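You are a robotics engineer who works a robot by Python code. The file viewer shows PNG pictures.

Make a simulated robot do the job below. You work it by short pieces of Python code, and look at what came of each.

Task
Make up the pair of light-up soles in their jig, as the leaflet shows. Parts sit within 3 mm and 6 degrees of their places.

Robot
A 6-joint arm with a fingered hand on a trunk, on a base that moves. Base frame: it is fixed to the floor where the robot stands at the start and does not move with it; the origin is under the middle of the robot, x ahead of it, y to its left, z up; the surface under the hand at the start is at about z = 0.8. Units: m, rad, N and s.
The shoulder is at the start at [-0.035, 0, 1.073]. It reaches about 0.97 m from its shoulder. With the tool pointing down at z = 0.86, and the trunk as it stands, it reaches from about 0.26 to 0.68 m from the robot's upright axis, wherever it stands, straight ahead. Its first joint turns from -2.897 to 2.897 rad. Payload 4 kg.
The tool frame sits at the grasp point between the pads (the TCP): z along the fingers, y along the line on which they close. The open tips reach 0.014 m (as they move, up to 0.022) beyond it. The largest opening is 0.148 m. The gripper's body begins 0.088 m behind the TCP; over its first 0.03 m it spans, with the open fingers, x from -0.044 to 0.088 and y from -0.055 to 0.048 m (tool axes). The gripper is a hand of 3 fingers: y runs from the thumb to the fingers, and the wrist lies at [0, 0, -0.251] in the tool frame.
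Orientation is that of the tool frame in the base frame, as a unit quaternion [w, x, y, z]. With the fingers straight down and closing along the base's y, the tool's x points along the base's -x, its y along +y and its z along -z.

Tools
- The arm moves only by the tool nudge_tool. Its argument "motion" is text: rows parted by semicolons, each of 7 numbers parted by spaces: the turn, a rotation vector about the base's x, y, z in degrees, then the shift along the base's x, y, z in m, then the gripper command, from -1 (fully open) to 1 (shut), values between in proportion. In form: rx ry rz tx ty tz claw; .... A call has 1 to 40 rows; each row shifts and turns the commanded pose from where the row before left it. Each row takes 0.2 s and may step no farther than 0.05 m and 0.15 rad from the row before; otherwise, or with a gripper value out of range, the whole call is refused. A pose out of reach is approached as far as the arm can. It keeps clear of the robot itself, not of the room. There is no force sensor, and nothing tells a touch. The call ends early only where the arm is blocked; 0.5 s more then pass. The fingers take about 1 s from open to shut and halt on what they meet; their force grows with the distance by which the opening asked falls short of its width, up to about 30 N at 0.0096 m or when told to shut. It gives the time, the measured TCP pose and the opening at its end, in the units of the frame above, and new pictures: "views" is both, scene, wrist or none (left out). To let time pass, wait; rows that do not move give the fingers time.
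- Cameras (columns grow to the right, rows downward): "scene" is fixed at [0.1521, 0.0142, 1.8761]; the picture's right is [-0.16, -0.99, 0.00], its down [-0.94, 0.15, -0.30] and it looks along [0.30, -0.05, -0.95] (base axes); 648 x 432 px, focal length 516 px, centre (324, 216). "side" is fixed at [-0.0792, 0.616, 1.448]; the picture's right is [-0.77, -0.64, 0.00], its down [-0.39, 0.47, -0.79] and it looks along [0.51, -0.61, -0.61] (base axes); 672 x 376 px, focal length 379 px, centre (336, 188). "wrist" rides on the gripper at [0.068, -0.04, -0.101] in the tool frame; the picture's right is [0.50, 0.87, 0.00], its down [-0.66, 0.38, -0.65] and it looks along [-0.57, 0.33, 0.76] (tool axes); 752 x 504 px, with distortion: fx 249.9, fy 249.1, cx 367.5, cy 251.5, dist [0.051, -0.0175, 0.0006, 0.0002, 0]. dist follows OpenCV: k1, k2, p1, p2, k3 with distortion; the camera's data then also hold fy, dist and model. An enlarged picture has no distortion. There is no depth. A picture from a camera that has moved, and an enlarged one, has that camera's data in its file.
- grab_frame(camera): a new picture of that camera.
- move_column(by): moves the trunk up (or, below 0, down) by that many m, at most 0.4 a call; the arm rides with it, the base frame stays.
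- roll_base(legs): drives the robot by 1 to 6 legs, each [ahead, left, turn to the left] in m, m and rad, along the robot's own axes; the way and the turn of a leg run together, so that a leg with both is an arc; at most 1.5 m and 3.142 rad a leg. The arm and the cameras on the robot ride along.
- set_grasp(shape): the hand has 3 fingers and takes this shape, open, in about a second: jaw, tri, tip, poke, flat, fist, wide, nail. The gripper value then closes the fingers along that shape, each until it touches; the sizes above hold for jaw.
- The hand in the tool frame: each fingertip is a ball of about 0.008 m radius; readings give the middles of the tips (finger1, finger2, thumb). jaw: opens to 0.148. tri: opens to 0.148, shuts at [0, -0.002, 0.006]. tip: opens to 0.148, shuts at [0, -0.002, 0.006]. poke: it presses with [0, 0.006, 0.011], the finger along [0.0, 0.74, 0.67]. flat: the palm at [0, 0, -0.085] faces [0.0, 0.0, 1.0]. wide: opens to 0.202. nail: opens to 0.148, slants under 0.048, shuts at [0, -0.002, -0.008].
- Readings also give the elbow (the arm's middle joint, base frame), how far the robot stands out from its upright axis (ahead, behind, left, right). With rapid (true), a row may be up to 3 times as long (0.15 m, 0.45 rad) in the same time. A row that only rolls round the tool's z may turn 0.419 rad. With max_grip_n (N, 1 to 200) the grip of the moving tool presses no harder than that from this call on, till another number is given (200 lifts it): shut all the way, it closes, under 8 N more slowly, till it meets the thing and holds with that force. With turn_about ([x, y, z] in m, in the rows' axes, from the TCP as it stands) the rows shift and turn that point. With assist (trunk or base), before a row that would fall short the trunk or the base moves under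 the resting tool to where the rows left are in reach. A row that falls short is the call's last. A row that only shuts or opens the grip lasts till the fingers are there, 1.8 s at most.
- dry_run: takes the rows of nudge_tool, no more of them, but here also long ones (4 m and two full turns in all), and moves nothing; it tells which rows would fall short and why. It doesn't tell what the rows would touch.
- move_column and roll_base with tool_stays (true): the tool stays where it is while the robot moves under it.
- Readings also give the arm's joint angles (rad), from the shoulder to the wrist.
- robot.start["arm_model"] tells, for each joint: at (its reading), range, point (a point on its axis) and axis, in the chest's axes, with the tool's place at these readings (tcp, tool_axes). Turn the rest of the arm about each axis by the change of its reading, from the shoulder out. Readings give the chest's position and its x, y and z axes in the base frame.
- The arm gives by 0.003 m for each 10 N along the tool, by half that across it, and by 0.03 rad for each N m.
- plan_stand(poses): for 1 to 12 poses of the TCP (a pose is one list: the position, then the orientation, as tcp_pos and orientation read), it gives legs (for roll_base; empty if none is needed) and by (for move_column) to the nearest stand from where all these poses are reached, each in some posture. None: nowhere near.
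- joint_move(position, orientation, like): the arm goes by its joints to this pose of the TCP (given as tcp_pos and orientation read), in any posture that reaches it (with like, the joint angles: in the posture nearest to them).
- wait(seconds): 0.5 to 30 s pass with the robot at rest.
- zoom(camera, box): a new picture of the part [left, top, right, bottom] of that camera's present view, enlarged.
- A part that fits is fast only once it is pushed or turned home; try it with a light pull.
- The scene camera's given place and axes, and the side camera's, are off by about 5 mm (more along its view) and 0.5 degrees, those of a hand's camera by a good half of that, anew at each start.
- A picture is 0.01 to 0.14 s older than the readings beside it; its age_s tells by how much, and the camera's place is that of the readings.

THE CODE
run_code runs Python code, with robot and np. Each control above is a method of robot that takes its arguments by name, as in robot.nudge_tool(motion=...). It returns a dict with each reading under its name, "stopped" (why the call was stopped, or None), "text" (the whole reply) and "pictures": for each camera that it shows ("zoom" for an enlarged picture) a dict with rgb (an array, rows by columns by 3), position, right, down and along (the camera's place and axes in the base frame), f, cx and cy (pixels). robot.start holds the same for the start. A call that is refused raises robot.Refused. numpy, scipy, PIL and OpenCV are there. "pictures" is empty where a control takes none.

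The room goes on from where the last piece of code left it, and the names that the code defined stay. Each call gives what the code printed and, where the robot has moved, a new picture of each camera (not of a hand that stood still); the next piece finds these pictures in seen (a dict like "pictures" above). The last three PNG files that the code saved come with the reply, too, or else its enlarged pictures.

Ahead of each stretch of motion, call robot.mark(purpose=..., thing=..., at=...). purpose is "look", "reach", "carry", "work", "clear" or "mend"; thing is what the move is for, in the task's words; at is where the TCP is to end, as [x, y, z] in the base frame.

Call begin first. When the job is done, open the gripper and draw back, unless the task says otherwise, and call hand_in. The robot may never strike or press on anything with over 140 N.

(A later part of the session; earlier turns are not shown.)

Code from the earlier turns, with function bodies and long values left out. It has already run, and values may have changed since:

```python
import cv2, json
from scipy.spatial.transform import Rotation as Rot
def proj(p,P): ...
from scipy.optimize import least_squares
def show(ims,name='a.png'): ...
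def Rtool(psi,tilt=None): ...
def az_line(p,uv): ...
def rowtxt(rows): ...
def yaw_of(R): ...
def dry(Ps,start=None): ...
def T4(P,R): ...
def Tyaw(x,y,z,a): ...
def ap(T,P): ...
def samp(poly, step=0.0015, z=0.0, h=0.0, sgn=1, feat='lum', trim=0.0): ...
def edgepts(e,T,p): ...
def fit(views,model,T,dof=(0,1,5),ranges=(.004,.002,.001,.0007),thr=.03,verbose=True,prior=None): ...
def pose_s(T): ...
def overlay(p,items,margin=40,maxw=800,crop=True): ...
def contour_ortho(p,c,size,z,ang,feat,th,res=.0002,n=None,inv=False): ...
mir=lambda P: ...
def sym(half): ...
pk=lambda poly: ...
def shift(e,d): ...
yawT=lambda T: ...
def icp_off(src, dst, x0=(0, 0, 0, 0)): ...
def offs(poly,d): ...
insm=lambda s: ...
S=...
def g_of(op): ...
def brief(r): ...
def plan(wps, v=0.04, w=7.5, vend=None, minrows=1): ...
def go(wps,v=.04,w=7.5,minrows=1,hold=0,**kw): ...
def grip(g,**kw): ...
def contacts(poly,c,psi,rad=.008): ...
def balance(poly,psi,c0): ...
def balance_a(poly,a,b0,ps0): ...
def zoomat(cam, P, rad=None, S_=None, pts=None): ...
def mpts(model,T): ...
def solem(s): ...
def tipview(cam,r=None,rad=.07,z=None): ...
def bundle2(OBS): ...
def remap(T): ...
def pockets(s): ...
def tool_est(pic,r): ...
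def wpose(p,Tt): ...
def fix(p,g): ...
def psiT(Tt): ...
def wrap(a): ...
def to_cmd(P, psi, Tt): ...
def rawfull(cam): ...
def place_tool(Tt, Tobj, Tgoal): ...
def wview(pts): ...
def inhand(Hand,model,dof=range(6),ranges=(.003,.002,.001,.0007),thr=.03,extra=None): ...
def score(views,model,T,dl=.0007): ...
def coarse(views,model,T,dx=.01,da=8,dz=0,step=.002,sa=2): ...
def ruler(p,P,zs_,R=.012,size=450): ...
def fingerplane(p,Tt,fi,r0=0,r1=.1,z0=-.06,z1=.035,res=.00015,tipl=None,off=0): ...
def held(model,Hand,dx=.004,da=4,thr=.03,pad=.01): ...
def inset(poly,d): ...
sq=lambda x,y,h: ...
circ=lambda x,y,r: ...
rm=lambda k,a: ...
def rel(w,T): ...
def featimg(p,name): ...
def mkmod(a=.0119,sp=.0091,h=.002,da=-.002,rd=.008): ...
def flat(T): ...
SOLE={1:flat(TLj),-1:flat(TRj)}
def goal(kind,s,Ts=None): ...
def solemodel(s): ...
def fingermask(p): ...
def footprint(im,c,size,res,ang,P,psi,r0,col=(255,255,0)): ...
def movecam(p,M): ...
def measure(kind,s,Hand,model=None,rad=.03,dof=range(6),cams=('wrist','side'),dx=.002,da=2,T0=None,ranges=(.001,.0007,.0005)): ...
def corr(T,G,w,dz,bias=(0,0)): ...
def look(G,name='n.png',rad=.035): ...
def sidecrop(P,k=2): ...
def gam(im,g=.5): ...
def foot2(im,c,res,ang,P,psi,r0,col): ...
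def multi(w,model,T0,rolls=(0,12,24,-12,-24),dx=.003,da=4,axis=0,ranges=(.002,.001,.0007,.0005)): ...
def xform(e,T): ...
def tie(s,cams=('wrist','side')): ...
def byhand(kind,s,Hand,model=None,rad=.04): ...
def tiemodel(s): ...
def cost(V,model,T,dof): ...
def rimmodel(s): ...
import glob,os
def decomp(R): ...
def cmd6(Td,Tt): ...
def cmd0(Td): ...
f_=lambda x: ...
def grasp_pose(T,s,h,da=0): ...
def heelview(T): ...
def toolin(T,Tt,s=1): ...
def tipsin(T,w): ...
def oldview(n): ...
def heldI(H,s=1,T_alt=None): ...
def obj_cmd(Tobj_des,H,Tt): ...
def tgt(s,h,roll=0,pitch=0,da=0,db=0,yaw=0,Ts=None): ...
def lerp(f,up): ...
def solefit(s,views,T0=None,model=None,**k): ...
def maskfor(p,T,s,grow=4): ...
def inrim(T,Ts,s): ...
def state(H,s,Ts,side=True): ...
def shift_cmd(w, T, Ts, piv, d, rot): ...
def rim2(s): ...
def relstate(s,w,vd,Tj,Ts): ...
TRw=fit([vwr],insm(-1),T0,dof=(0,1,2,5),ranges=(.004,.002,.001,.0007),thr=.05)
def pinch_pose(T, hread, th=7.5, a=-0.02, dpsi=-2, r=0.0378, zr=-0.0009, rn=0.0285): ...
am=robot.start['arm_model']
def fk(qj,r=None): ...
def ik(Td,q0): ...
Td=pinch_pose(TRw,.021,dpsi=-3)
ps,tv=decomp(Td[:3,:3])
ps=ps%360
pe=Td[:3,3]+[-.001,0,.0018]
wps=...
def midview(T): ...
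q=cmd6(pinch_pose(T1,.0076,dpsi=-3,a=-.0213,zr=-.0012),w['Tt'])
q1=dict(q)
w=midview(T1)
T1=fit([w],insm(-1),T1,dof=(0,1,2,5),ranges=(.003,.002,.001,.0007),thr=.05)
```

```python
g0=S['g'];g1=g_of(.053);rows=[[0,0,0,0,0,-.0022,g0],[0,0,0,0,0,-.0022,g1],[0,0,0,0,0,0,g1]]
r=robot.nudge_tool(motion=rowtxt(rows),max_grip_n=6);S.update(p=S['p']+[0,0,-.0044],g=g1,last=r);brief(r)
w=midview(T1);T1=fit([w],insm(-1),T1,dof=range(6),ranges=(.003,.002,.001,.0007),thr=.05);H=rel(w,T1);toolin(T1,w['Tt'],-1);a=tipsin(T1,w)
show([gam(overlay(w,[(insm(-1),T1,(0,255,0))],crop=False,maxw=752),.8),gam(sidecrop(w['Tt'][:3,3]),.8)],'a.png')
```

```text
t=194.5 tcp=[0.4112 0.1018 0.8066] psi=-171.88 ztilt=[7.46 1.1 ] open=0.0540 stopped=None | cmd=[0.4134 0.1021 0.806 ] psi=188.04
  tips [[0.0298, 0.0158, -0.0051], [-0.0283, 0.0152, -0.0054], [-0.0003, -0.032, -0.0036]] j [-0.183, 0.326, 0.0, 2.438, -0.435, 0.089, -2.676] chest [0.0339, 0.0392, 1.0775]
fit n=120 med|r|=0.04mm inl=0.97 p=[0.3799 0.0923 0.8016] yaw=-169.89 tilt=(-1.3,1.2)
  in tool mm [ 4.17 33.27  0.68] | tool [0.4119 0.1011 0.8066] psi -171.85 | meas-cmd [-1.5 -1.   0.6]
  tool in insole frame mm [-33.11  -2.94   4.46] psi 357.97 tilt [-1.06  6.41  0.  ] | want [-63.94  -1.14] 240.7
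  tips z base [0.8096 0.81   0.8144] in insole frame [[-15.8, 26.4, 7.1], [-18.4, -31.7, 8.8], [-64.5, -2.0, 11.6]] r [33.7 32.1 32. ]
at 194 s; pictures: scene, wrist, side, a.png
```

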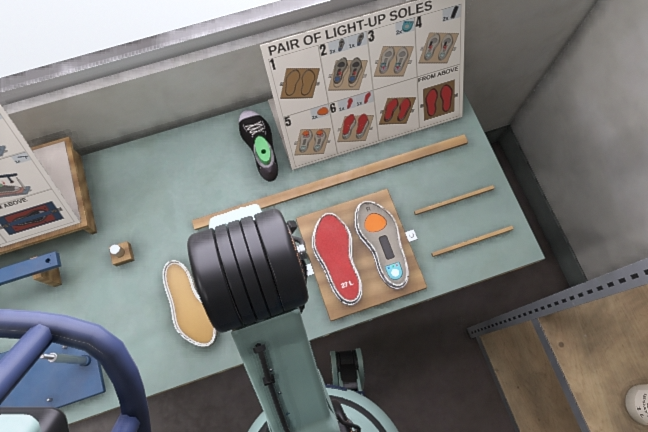

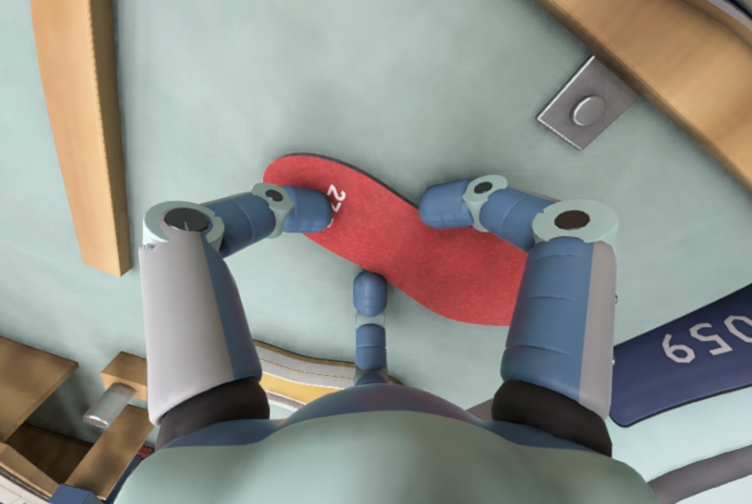

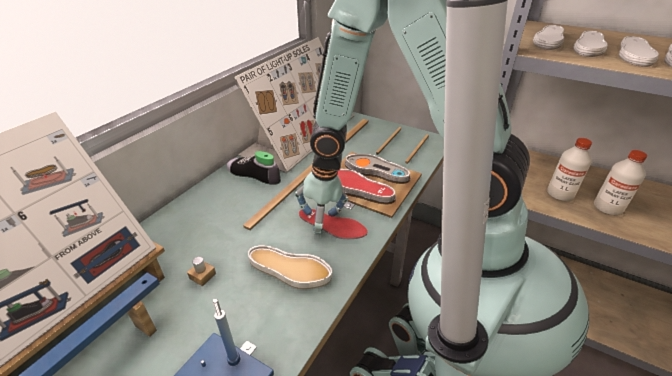

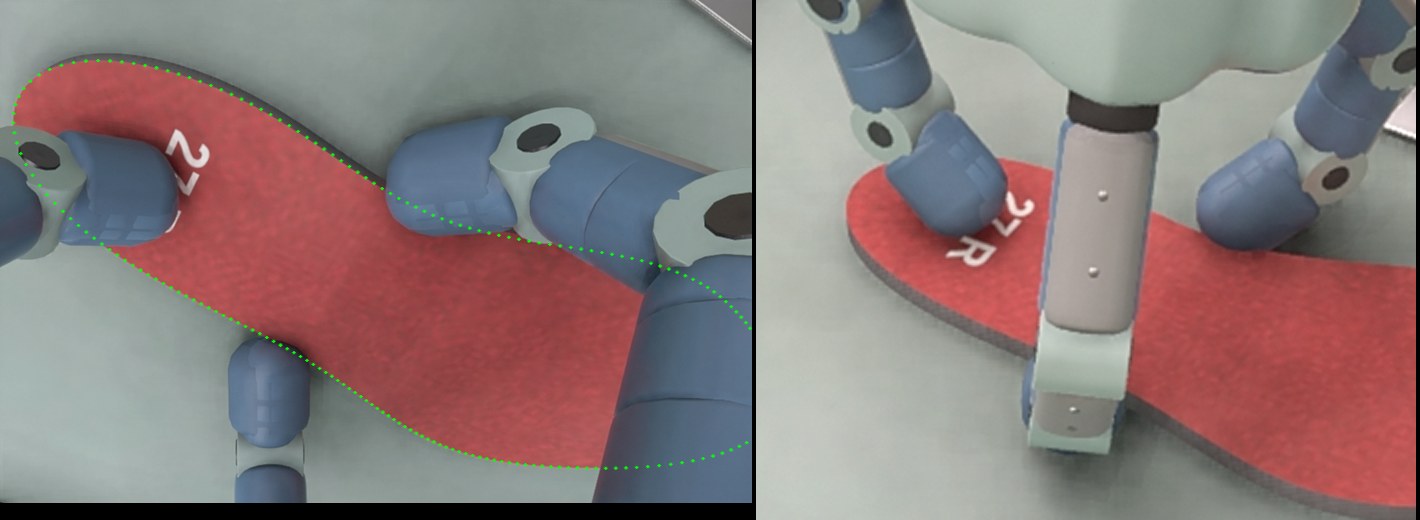

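```python
r=grip(g_of(.047),max_grip_n=5)
w=midview(T1);T1=fit([w],insm(-1),T1,dof=range(6),ranges=(.003,.002,.001,.0007),thr=.05);H=rel(w,T1);toolin(T1,w['Tt'],-1);a=tipsin(T1,w)
im1=gam(overlay(w,[(insm(-1),T1,(0,255,0))],crop=False,maxw=752),.8)
def heldB(H,alts=()):
    w=midview(rawfull('wrist')['Tt']@H);best=None
    for T0 in [w['Tt']@H]+[w['Tt']@H@T4([-.02,0,0],Rot.from_rotvec([0,np.radians(p_),0]).as_matrix())@Tyaw(.02,0,0,0) for p_ in (3,6)]+list(alts):
        T=fit([w],insm(-1),T0,dof=range(6),ranges=(.004,.003,.002,.001,.0007),thr=.05,verbose=False);sc=score([w],insm(-1),T,.0003)
        if best is None or sc>best[0]:best=(sc,T)
    T=best[1];print('score %.2f'%best[0],pose_s(T));H2=rel(w,T);toolin(T,w['Tt'],-1);tipsin(T,w)
    d=np.linalg.inv(H)@H2;print('  moved in hand',np.round(ap(d,[-.02,0,0])*1000+[20,0,0],2),np.round(np.degrees(Rot.from_matrix(d[:3,:3]).as_rotvec()),2));return w,T,H2
if a[0,2]<10 and a[1,2]<10:
    robot.mark(purpose='carry',thing='right insole (27 R)',at=[float(v) for v in ap(SOLE[-1],[-.033,-.003,.017])])
    r=go([dict(d=[0,0,.014]),dict(d=[0,0,.012],psi=S['psi']-4)],v=.006,hold=0)
    w,T2,H=heldB(H,[T1]);vd=zoomat('side',T2[:3,3],.11)
    show([gam(overlay(w,[(insm(-1),T2,(0,255,0))],crop=False,maxw=752),.8),overlay(vd,[(insm(-1),T2,(0,255,0))],crop=False,maxw=800)],'a.png')
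else: show([im1],'a.png')
```

```text
t=199.6 tcp=[0.4128 0.1009 0.805 ] psi=-171.88 ztilt=[7.62 1.11] open=0.0517 stopped=None | cmd=[0.4134 0.1021 0.806 ] psi=188.04
  tips [[0.0295, 0.0161, -0.0057], [-0.0306, 0.0159, -0.0067], [0.0, -0.0312, -0.0062]] j [-0.18, 0.328, 0.0, 2.438, -0.442, 0.084, -2.669] chest [0.0342, 0.0393, 1.0775]
fit n=121 med|r|=0.03mm inl=0.95 p=[0.3805 0.0922 0.8008] yaw=-169.37 tilt=(-0.7,0.5)
  in tool mm [ 3.83 33.43  0.11] | tool [0.4128 0.1007 0.8054] psi -171.89 | meas-cmd [-0.6 -1.5 -0.6]
  tool in insole frame mm [-33.29  -2.32   4.27] psi 357.43 tilt [-0.26  7.11  0.  ] | want [-63.94  -1.14] 240.7
  tips z base [0.8089 0.8099 0.8157] in insole frame [[-15.3, 26.5, 7.6], [-18.1, -33.6, 9.3], [-63.5, -0.9, 14.3]] r [33.6 34.5 31.2]
t=201.3 tcp=[0.4133 0.1023 0.8289] psi=-175.96 ztilt=[7.57 0.92] open=0.0521 stopped=None | cmd=[0.4134 0.1021 0.832 ] psi=184.04
  tips [[0.0303, 0.015, -0.0048], [-0.0293, 0.0152, -0.0054], [0.0, -0.0312, -0.0062]] j [-0.183, 0.253, 0.0, 2.436, -0.251, 0.155, -2.789] chest [0.0348, 0.0403, 1.0779]
Traceback (most recent call last):
  File "code143", line 14, in <module>
    w,T2,H=heldB(H,[T1]);vd=zoomat('side',T2[:3,3],.11)
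           ~~~~~^^^^^^^^
  File "code143", line 7, in heldB
    T=fit([w],insm(-1),T0,dof=range(6),ranges=(.004,.003,.002,.001,.0007),thr=.05,verbose=False);sc=score([w],insm(-1),T,.0003)
  File "code16", line 57, in fit
    s_=least_squares(res,np.zeros(len(dof)),loss='cauchy',f_scale=max(.2,rg*250),x_scale=[.001 if d<3 else .02 for d in dof]);T=mv(T,s_.x)
  File "code16", line 56, in res
    T2=mv(T,x);return np.concatenate([((proj(p,ap(T2,Pl))-m)*n).sum(1)/w for p,Pl,m,n,w in data if len(Pl)])*1000
                      ~~~~~~~~~~~~~~^^^^^^^^^^^^^^^^^^^^^^^^^^^^^^^^^^^^^^^^^^^^^^^^^^^^^^^^^^^^^^^^^^^^^^^^
ValueError: need at least one array to concatenate
at 201 s; pictures: scene, wrist, side, 894_zoom.png, 898_zoom.png
```

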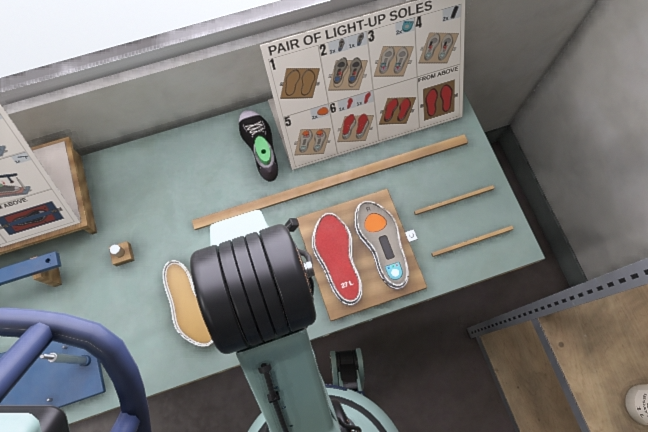

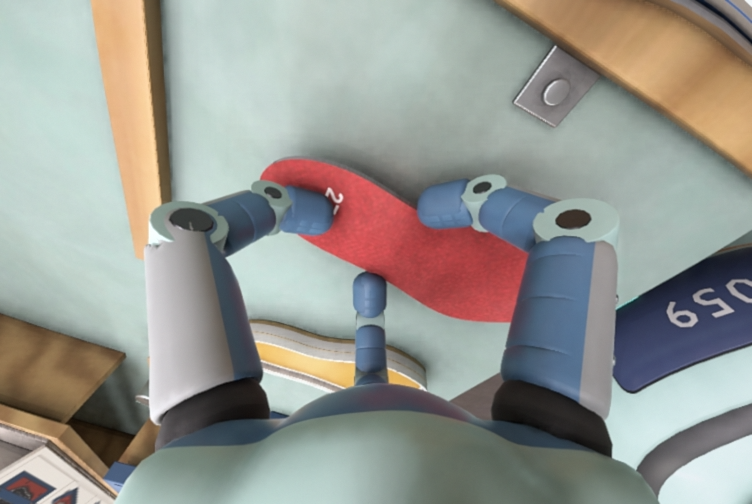

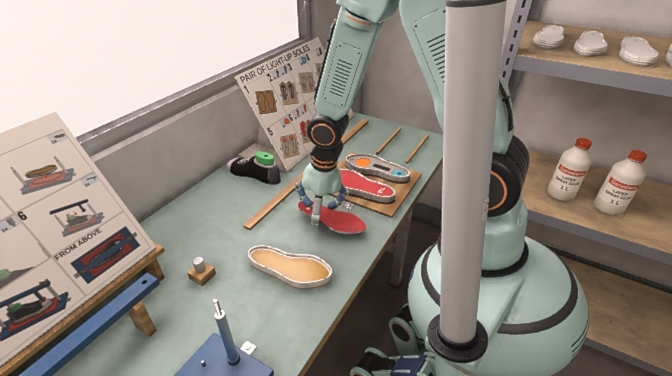

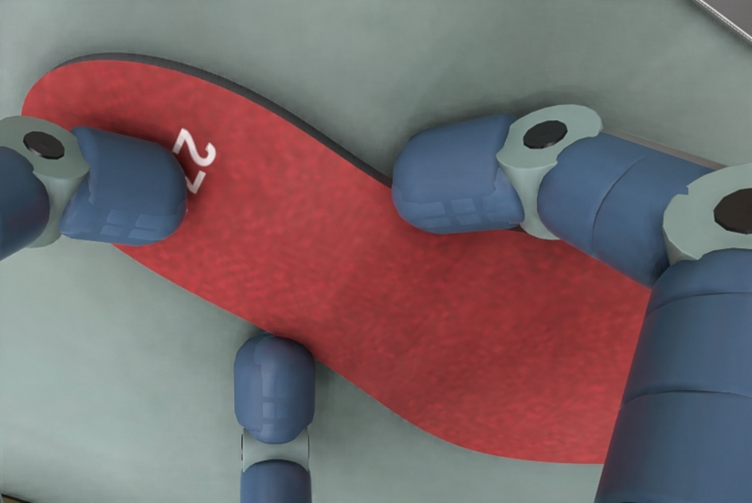

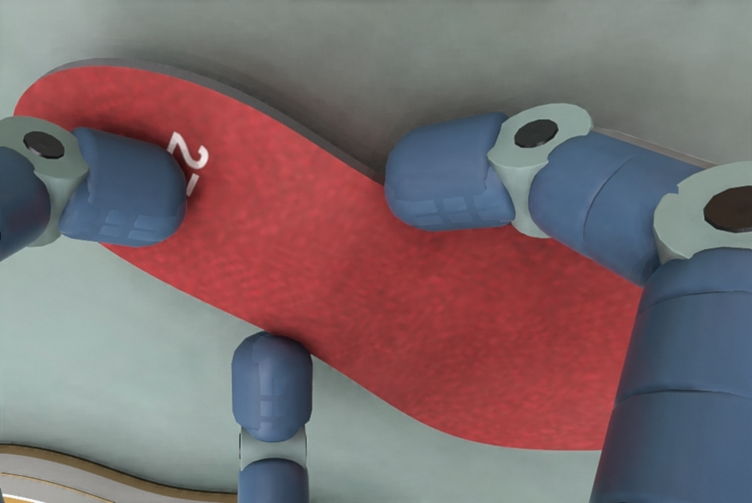

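```python
Hgrip=H.copy()
w,T2,H=heldB(H);vd=zoomat('side',T2[:3,3],.11)
show([gam(overlay(w,[(insm(-1),T2,(0,255,0))],crop=False,maxw=752),.8),overlay(vd,[(insm(-1),T2,(0,255,0))],crop=False,maxw=800)],'a.png')
```

```text
score 14.27 p=[0.381  0.0953 0.8247] yaw=-173.42 tilt=(-3.4,1.4)
  in tool mm [ 4.32 33.16  0.21] | tool [0.4135 0.1019 0.8294] psi -176.00 | meas-cmd [ 0.1 -0.2 -2.7]
  tool in insole frame mm [-33.21  -2.75   2.91] psi 357.38 tilt [-1.87  4.48  0.  ] | want [-63.94  -1.14] 240.7
  tips z base [0.8319 0.8329 0.8397] in insole frame [[-16.5, 27.0, 5.4], [-18.9, -32.5, 8.2], [-63.8, -1.1, 11.5]] r [33.8 33.  31.2]
  moved in hand [-0.23  0.51  0.84] [ 1.62  2.63 -0.05]
at 201 s; pictures: a.png
```

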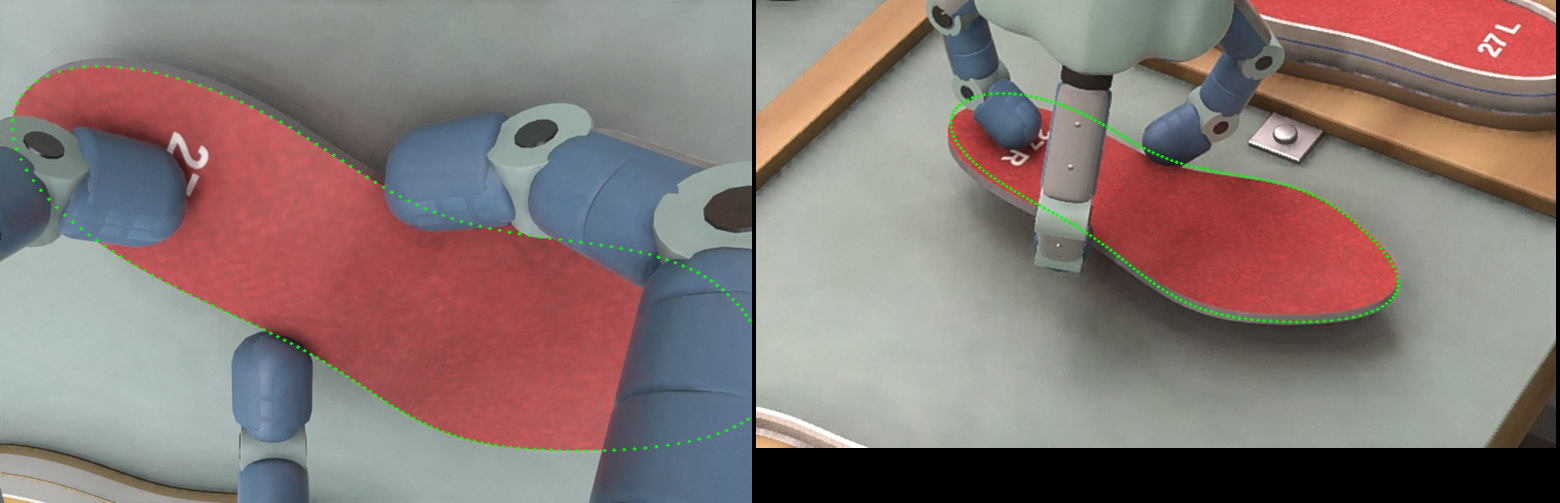

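```python
Tj=fit([w,vd],insm(-1),T2,dof=range(6),ranges=(.003,.002,.001,.0007),thr=.05)
Tdes=tgt(-1,.0235,roll=0,pitch=2.5)
q=obj_cmd(Tdes,H,w['Tt']);q['psi']=S['psi']+((q['psi']-S['psi'])%360)-360;print(q)
def lerp2(f,fp,z): return dict(p=np.r_[(S['p']+(q['p']-S['p'])*fp)[:2],z],psi=S['psi']+(q['psi']-S['psi'])*f,tilt=S['tilt']+(q['tilt']-S['tilt'])*f)
wps=[lerp2(.12,.05,.857),lerp2(.5,.5,.866),lerp2(.88,.92,.864),q]
rows,_=plan(wps,.025,7.8);d=robot.dry_run(motion=rowtxt(rows));print(len(rows),d['text'][:200])
if 'every row' in d['text']:
    r=go(wps,v=.025,w=7.8,hold=0)
    w,T2,H=heldB(H);vd=zoomat('side',None,pts=mpts(rimmodel(-1),SOLE[-1]))
    show([gam(overlay(w,[(insm(-1),T2,(0,255,0)),(rimmodel(-1),SOLE[-1],(0,0,255))],crop=False,maxw=752),.8),overlay(vd,[(insm(-1),T2,(0,255,0)),(rimmodel(-1),SOLE[-1],(0,0,255))],crop=False,maxw=800)],'a.png')
```

```text
fit n=282 med|r|=0.10mm inl=0.93 p=[0.382  0.0952 0.8236] yaw=-171.77 tilt=(-1.8,-1.1)
{'p': array([ 0.3843, -0.1676,  0.8519]), 'psi': np.float64(6.568695624589509), 'tilt': array([-2.9748,  6.5582,  0.    ])}
25 every row is in reach
fingertips at the last pose, as now bent (base frame): [[0.397, -0.137, 0.852], [0.404, -0.197, 0.855], [0.355, -0.172, 0.86]]
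t=207.0 tcp=[ 0.3846 -0.1689  0.8493] psi=6.28 ztilt=[-6.71 -3.05] open=0.0521 stopped=None | cmd=[ 0.3843 -0.1676  0.8519] psi=6.57
  tips [[0.0303, 0.015, -0.0048], [-0.0293, 0.0152, -0.0054], [0.0, -0.0312, -0.0062]] j [0.524, 0.332, 0.0, 2.182, -0.037, 0.557, -0.6] chest [0.0349, 0.0403, 1.0779]
score 14.23 p=[ 0.4175 -0.1616  0.8447] yaw=8.54 tilt=(5.1,-0.2)
  in tool mm [ 4.36 33.46  0.49] | tool [ 0.3851 -0.1695  0.8495] psi 6.35 | meas-cmd [ 0.8 -1.9 -2.5]
  tool in insole frame mm [-33.55  -3.03   1.92] psi 357.84 tilt [-3.    2.16  0.  ] | want [-63.94  -1.14] 240.7
  tips z base [0.8512 0.8542 0.8595] in insole frame [[-17.3, 26.9, 4.5], [-19.2, -32.6, 8.3], [-64.5, -1.5, 9.2]] r [33.8 33.  31.2]
  moved in hand [0.29 0.19 0.5 ] [ 1.1   2.29 -0.55]
at 207 s; pictures: scene, wrist, side, a.png
```

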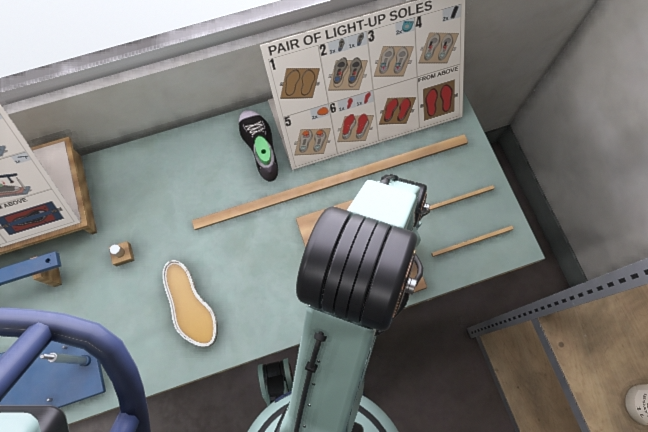

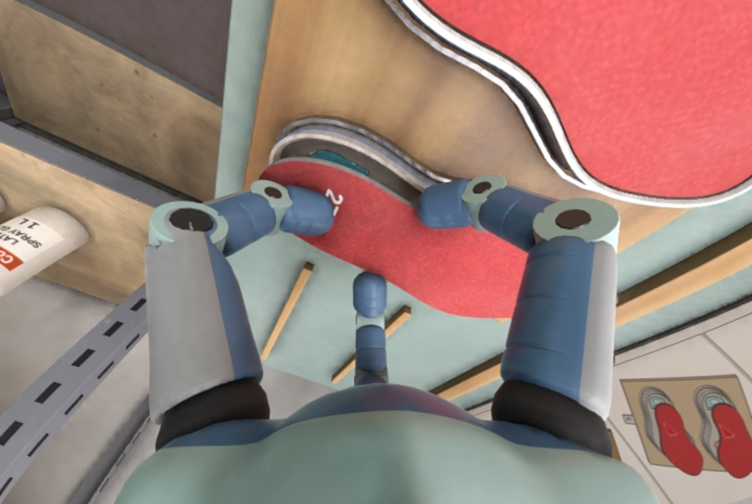

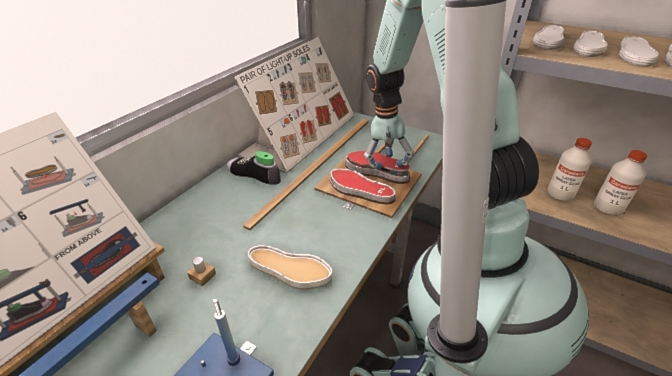

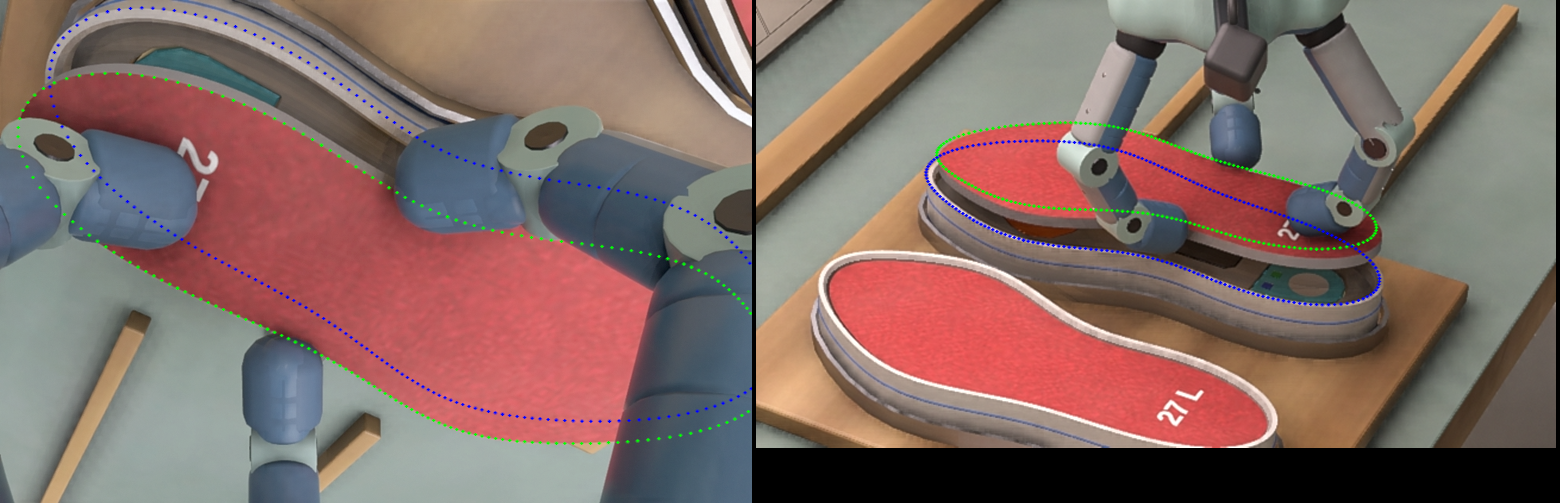

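```python
def fingmask(p,Tt,tl,grow=0):
    im=p['rgb'].astype(int);m=((im[...,2]-im[...,0])>22)&((im[...,2]-im[...,1])>8)
    m=cv2.morphologyEx(m.astype(np.uint8),cv2.MORPH_OPEN,np.ones((5,5),np.uint8));return cv2.dilate(m,np.ones((11,11),np.uint8))>0
def stateR(Tg,TLs,TRs,pic=True):
    vd=zoomat('side',None,pts=np.vstack([mpts(rimmodel(1),SOLE[1]),mpts(rimmodel(-1),SOLE[-1]),mpts(insm(-1),Tg)]))
    vd2=zoomat('side',None,pts=np.vstack([mpts(rimmodel(-1),SOLE[-1]),mpts(insm(-1),Tg)]))
    w=midview(Tg);wl=zoomat('wrist',None,pts=ap(SOLE[1],np.array([[-.06,-.025,0],[.095,0,0],[.04,-.04,0],[.04,.02,0]])));wr=zoomat('wrist',None,pts=ap(SOLE[-1],np.array([[-.1,0,0],[-.07,.035,0],[-.07,-.03,0],[0,.04,0],[0,-.03,0]])))
    Ti=fit([vd,vd2,w],insm(-1),Tg,dof=range(6),ranges=(.005,.003,.002,.001),thr=.05,verbose=False)
    def mk(v,T):
        v=dict(v);v['mask']=maskfor(v,T,-1,4)|fingmask(v,None,None);return v
    Ti_s=fit([vd2],insm(-1),Ti,dof=(0,1,5,3,4),ranges=(.003,.002,.001,.0007),thr=.05,verbose=False)
    Ti_w=fit([w],insm(-1),Ti,dof=range(6),ranges=(.003,.002,.001,.0007),thr=.05,verbose=False)
    TL_=fit([vd],rim2(1),TLs,dof=(0,1,5),ranges=(.0012,.0008,.0005),verbose=False)
    TR_=fit([mk(vd,Ti_s),mk(vd2,Ti_s)],rim2(-1),TRs,dof=(0,1,5),ranges=(.0012,.0008,.0005),verbose=False)
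    both=rim2(-1)+[xform(e,np.linalg.inv(TR_)@TL_) for e in rim2(1)]
    ws=[mk(wl,Ti_w),mk(wr,Ti_w)]
    Tw=coarse(ws,both,TR_,dx=.003,da=.5,step=.0007);Tw=fit(ws,both,Tw,dof=(0,1,2,5),ranges=(.001,.0007,.0005))
    M=TR_@np.linalg.inv(Tw);print('  wrist->side shift mm',np.round((TR_[:3,3]-Tw[:3,3])*1000,2),'| L',pose_s(TL_),'| R',pose_s(TR_))
    w2=movecam(w,M);Ti=fit([vd2,w2],insm(-1),Ti,dof=range(6),ranges=(.003,.002,.001,.0007),thr=.05)
    inrim(Ti,TR_,-1);tipsin(Ti,w2)
    if pic:
        show([overlay(w2,[(insm(-1),Ti,(0,255,0)),(rim2(-1),TR_,(0,0,255))],crop=False,maxw=760),overlay(vd2,[(insm(-1),Ti,(0,255,0)),(rim2(-1),TR_,(0,0,255))],margin=15,maxw=850)],'a.png')
        show([overlay(v,[(both,Tw,(0,0,255))],crop=False,maxw=760) for v in (wl,wr)],'b.png')
    return w2,Ti,TL_,TR_
w,Ti,TLs,TRs=stateR(T2,SOLE[1],SOLE[-1])
```

```text
fit n=256 med|r|=0.14mm inl=0.91 p=[ 0.4156 -0.1604  0.8208] yaw=9.47 tilt=(0.0,0.0)
  wrist->side shift mm [-1.26  1.46  0.64] | L p=[ 0.3986 -0.0566  0.8212] yaw=9.47 tilt=(0.0,0.0) | R p=[ 0.4143 -0.1589  0.8214] yaw=9.34 tilt=(0.0,0.0)
fit n=284 med|r|=0.10mm inl=0.92 p=[ 0.4152 -0.1606  0.8437] yaw=10.19 tilt=(3.1,2.2)
  yaw 0.85 pitch 3.45 roll -1.58 centre [ 0.58 -1.82 22.26]
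   toe       da  -0.0 db  -0.5  underside over deck  11.6
   ball med  da  -0.4 db  -1.3  underside over deck  13.8
   ball lat  da   0.8 db  -1.4  underside over deck  16.5
   heel med  da  -0.0 db  -2.7  underside over deck  19.7
   heel lat  da   0.8 db  -2.6  underside over deck  21.1
   heel end  da   0.5 db  -3.3  underside over deck  23.2
  tips z base [0.8518 0.8548 0.8601] in insole frame [[-15.3, 27.4, 8.0], [-19.0, -32.1, 9.1], [-63.2, 0.3, 12.7]] r [33.8 33.  31.2]
at 207 s; pictures: a.png, b.png
```

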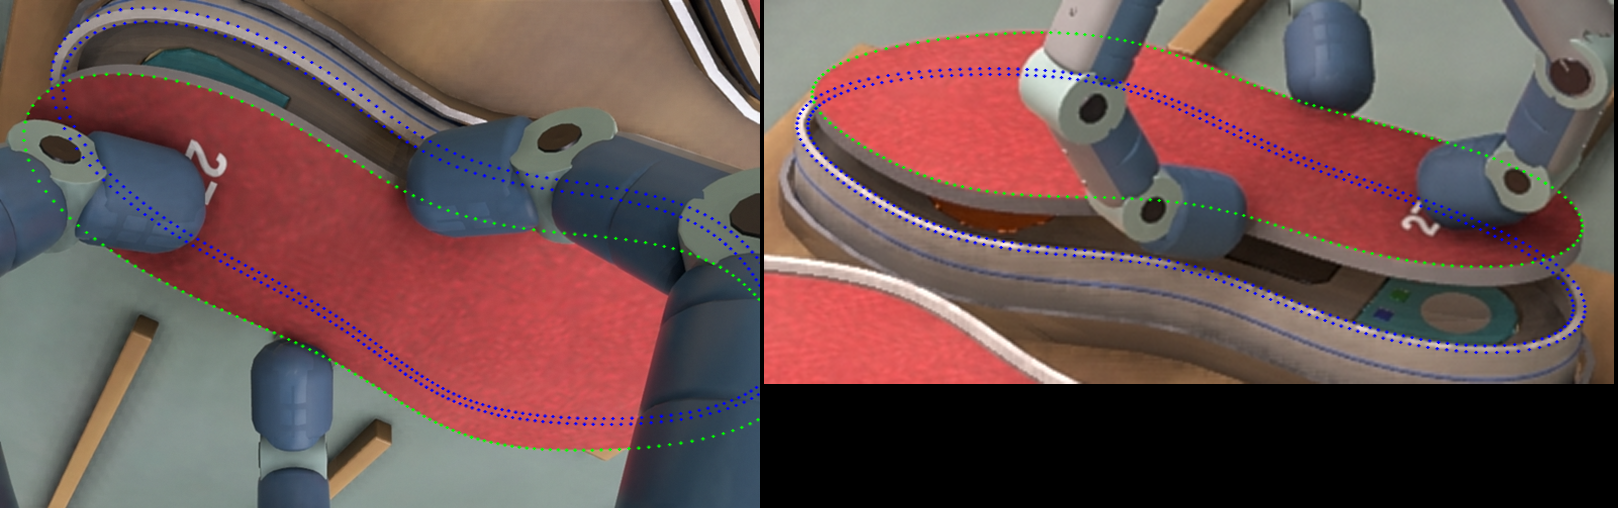

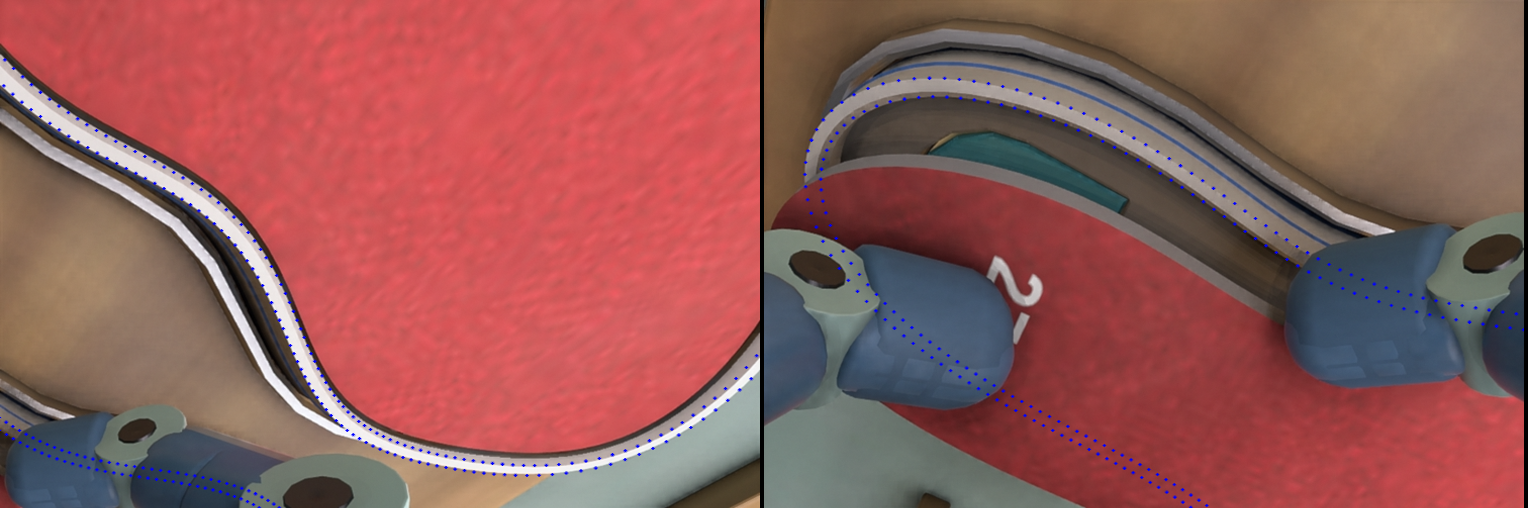

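```python
zz=zoomat('side',ap(TRs,[0,0,.01]),.03)
def ovbig(p,items,box,k=4):
    l,t,r_,b=box;im=cv2.resize(np.ascontiguousarray(p['rgb'][t:b,l:r_]),None,fx=k,fy=k,interpolation=cv2.INTER_CUBIC)
    for model,T,col in items:
        for e in model:
            for u in proj(p,ap(T,e['P'])): cv2.circle(im,tuple(np.round(((u-[l,t])*k-.5)*8).astype(int)),10,col,-1,cv2.LINE_AA,3)
    return im
show([ovbig(zz,[(rim2(-1),TRs,(0,0,255)),(rim2(1),TLs,(0,160,0))],(130,120,540,370),4)],'a.png')
```

```text
at 207 s; pictures: a.png
```

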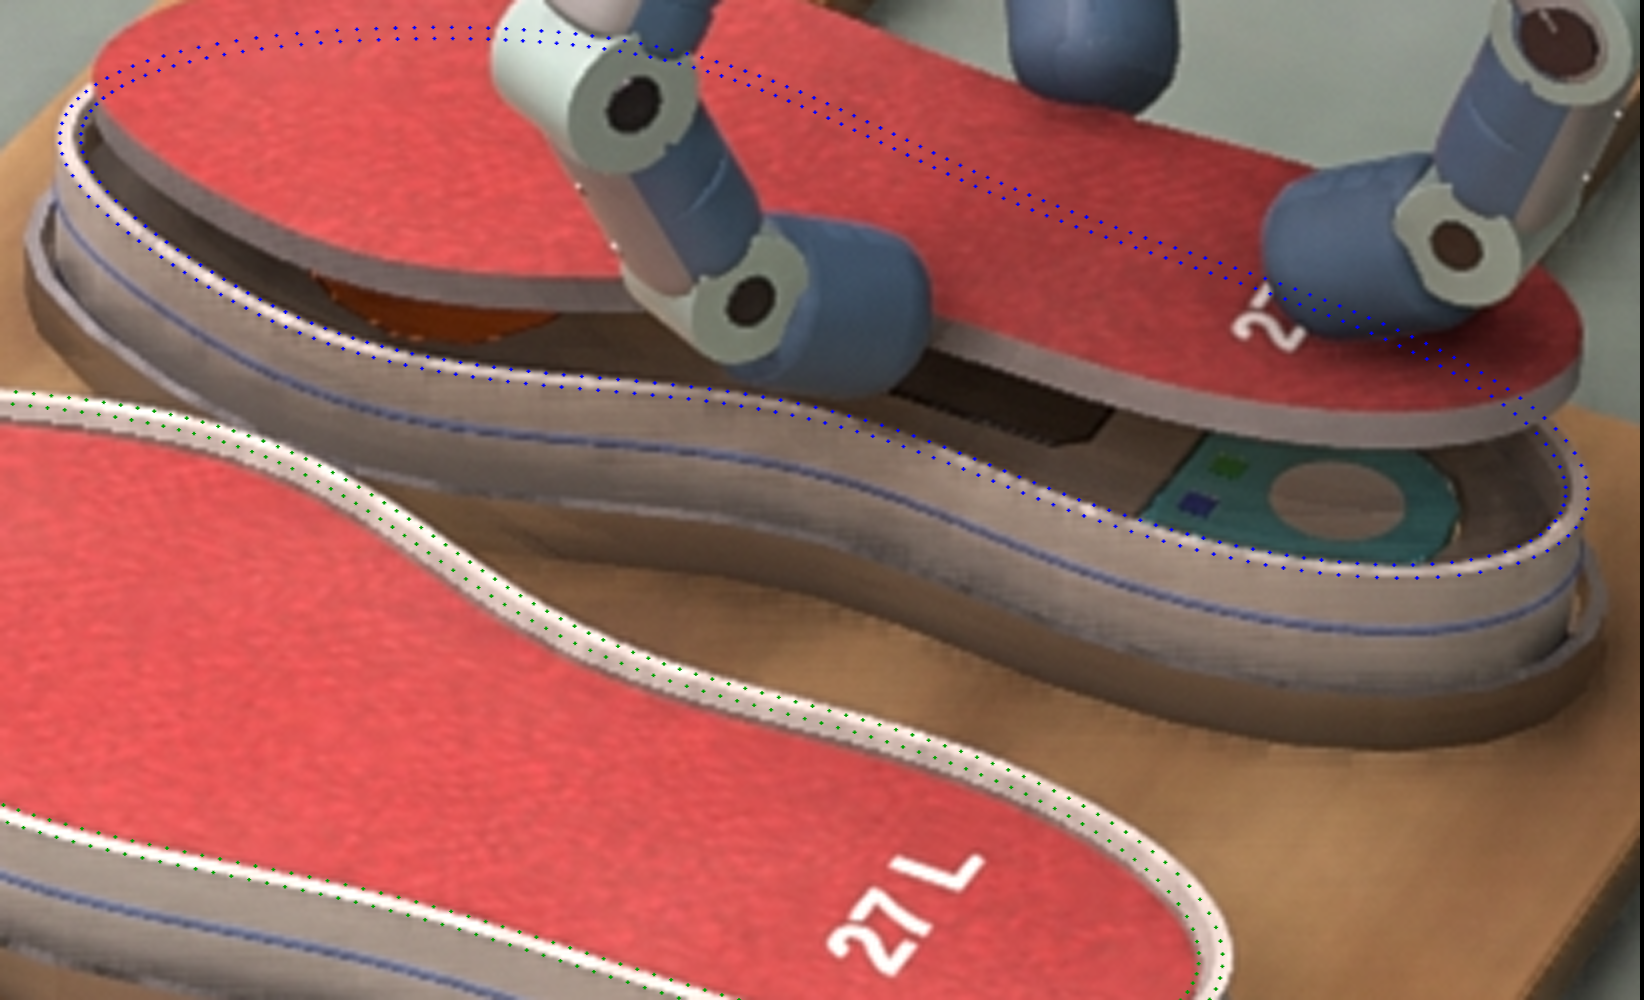

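```python
q=shift_cmd(w,Ti,TRs,[-.02,0,0],[-.0002,.0021,-.004],[1.0,1.0,-.85]);print(q)
q1=dict(q);q1['p']=q['p']+[0,0,.003]
Hj=np.linalg.inv(w['Tt'])@Ti
r=go([q1,q],v=.002,w=1,hold=0)
w,Ti,TLs,TRs=stateR(rawfull('wrist')['Tt']@Hj,TLs,TRs);os.remove('b.png')
```

```text
{'p': array([ 0.3838, -0.1655,  0.8481]), 'psi': np.float64(5.787114378077604), 'tilt': array([-2.0411,  7.7364,  0.    ])}
t=208.5 tcp=[ 0.3842 -0.1654  0.845 ] psi=5.77 ztilt=[-7.83 -2.02] open=0.0521 stopped=None | cmd=[ 0.3838 -0.1655  0.8481] psi=5.79
  tips [[0.0303, 0.015, -0.0048], [-0.0293, 0.0152, -0.0054], [0.0, -0.0312, -0.0062]] j [0.52, 0.351, 0.0, 2.164, -0.026, 0.583, -0.599] chest [0.0349, 0.0402, 1.0779]
fit n=244 med|r|=0.16mm inl=0.83 p=[ 0.414  -0.1587  0.8211] yaw=9.35 tilt=(0.0,0.0)
  wrist->side shift mm [ 0.38 -0.33  0.31] | L p=[ 0.3987 -0.0566  0.8212] yaw=9.44 tilt=(0.0,0.0) | R p=[ 0.4143 -0.159   0.8214] yaw=9.30 tilt=(0.0,0.0)
fit n=285 med|r|=0.12mm inl=0.89 p=[ 0.4152 -0.1592  0.8392] yaw=9.78 tilt=(4.2,1.1)
  yaw 0.48 pitch 4.29 roll -0.33 centre [ 0.82 -0.36 17.78]
   toe       da   0.1 db   0.4  underside over deck   5.9
   ball med  da   0.0 db  -0.0  underside over deck   9.4
   ball lat  da   0.7 db  -0.1  underside over deck  10.8
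   heel med  da   0.4 db  -0.8  underside over deck  16.5
   heel lat  da   0.8 db  -0.8  underside over deck  16.8
   heel end  da   0.7 db  -1.2  underside over deck  20.1
  tips z base [0.848  0.8498 0.8565] in insole frame [[-14.7, 27.4, 7.9], [-18.6, -32.1, 9.1], [-62.7, 0.4, 12.7]] r [33.8 33.  31.2]
at 209 s; pictures: scene, wrist, side, a.png
```

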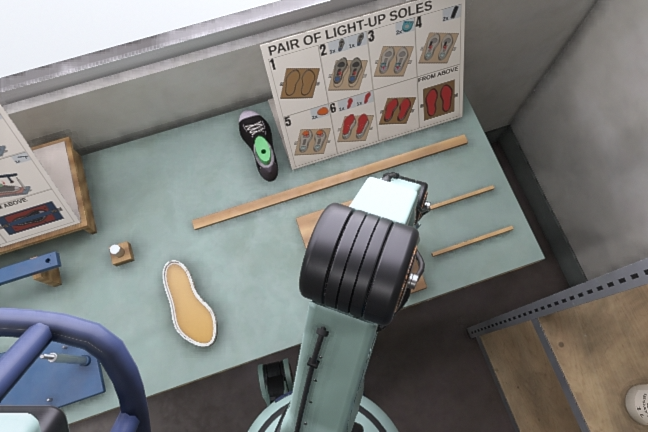

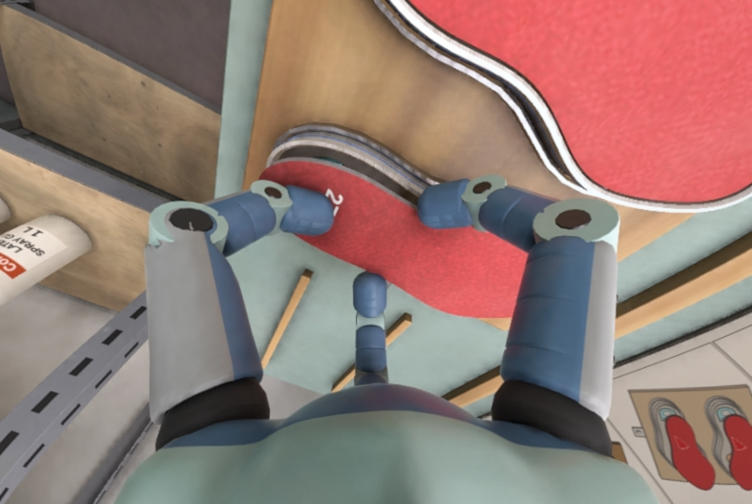

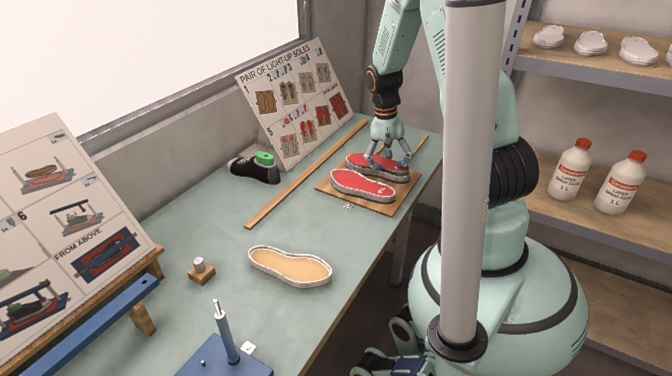

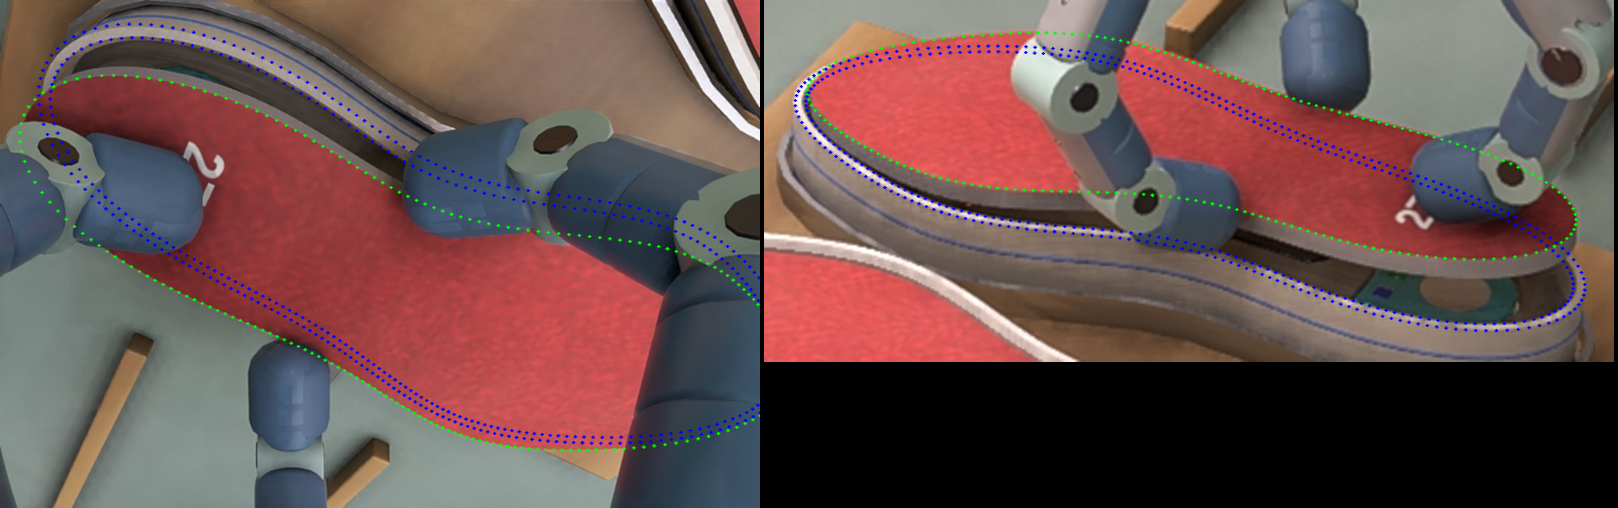

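```python
q=shift_cmd(w,Ti,TRs,[-.02,0,0],[-.0002,.0002,-.0056],[.2,2.0,-.35]);print(q)
q1=shift_cmd(w,Ti,TRs,[-.02,0,0],[-.0002,.0002,-.002],[.2,.3,-.35])
Hj=np.linalg.inv(w['Tt'])@Ti;Tg=Ti.copy();Tg[2,3]-=.0056
r=go([q1,q],v=.002,w=1,hold=0)
w,Ti,TLs,TRs=stateR(Tg,TLs,TRs)
```

```text
{'p': array([ 0.3837, -0.1652,  0.8429]), 'psi': np.float64(5.46092509810785), 'tilt': array([-2.1098,  9.7549,  0.    ])}
t=209.4 tcp=[ 0.3836 -0.1674  0.8405] psi=5.34 ztilt=[-9.84 -2.17] open=0.0521 stopped=None | cmd=[ 0.3837 -0.1652  0.8429] psi=5.46
  tips [[0.0303, 0.015, -0.0048], [-0.0293, 0.0152, -0.0054], [0.0, -0.0312, -0.0062]] j [0.508, 0.375, 0.0, 2.142, -0.059, 0.609, -0.552] chest [0.0349, 0.0403, 1.0779]
fit n=225 med|r|=0.17mm inl=0.90 p=[ 0.4156 -0.16    0.8201] yaw=8.56 tilt=(0.0,0.0)
  wrist->side shift mm [-0.9   0.54  1.33] | L p=[ 0.3985 -0.0566  0.8212] yaw=9.59 tilt=(0.0,0.0) | R p=[ 0.4147 -0.1595  0.8214] yaw=8.61 tilt=(0.0,0.0)
fit n=284 med|r|=0.10mm inl=0.94 p=[ 0.4141 -0.1596  0.8338] yaw=9.99 tilt=(3.8,1.4)
  yaw 1.38 pitch 4.00 roll -0.69 centre [-0.56  0.03 12.37]
   toe       da  -1.4 db   2.3  underside over deck   0.9
   ball med  da  -2.0 db   1.1  underside over deck   4.0
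   ball lat  da  -0.1 db   0.8  underside over deck   5.7
   heel med  da  -1.4 db  -1.2  underside over deck  10.7
   heel lat  da  -0.1 db  -1.2  underside over deck  11.3
   heel end  da  -0.6 db  -2.3  underside over deck  14.2
  tips z base [0.8432 0.8449 0.8532] in insole frame [[-14.2, 27.5, 8.7], [-18.6, -32.0, 9.5], [-62.2, 0.8, 15.1]] r [33.8 33.  31.2]
at 209 s; pictures: scene, wrist, side, a.png, b.png
```

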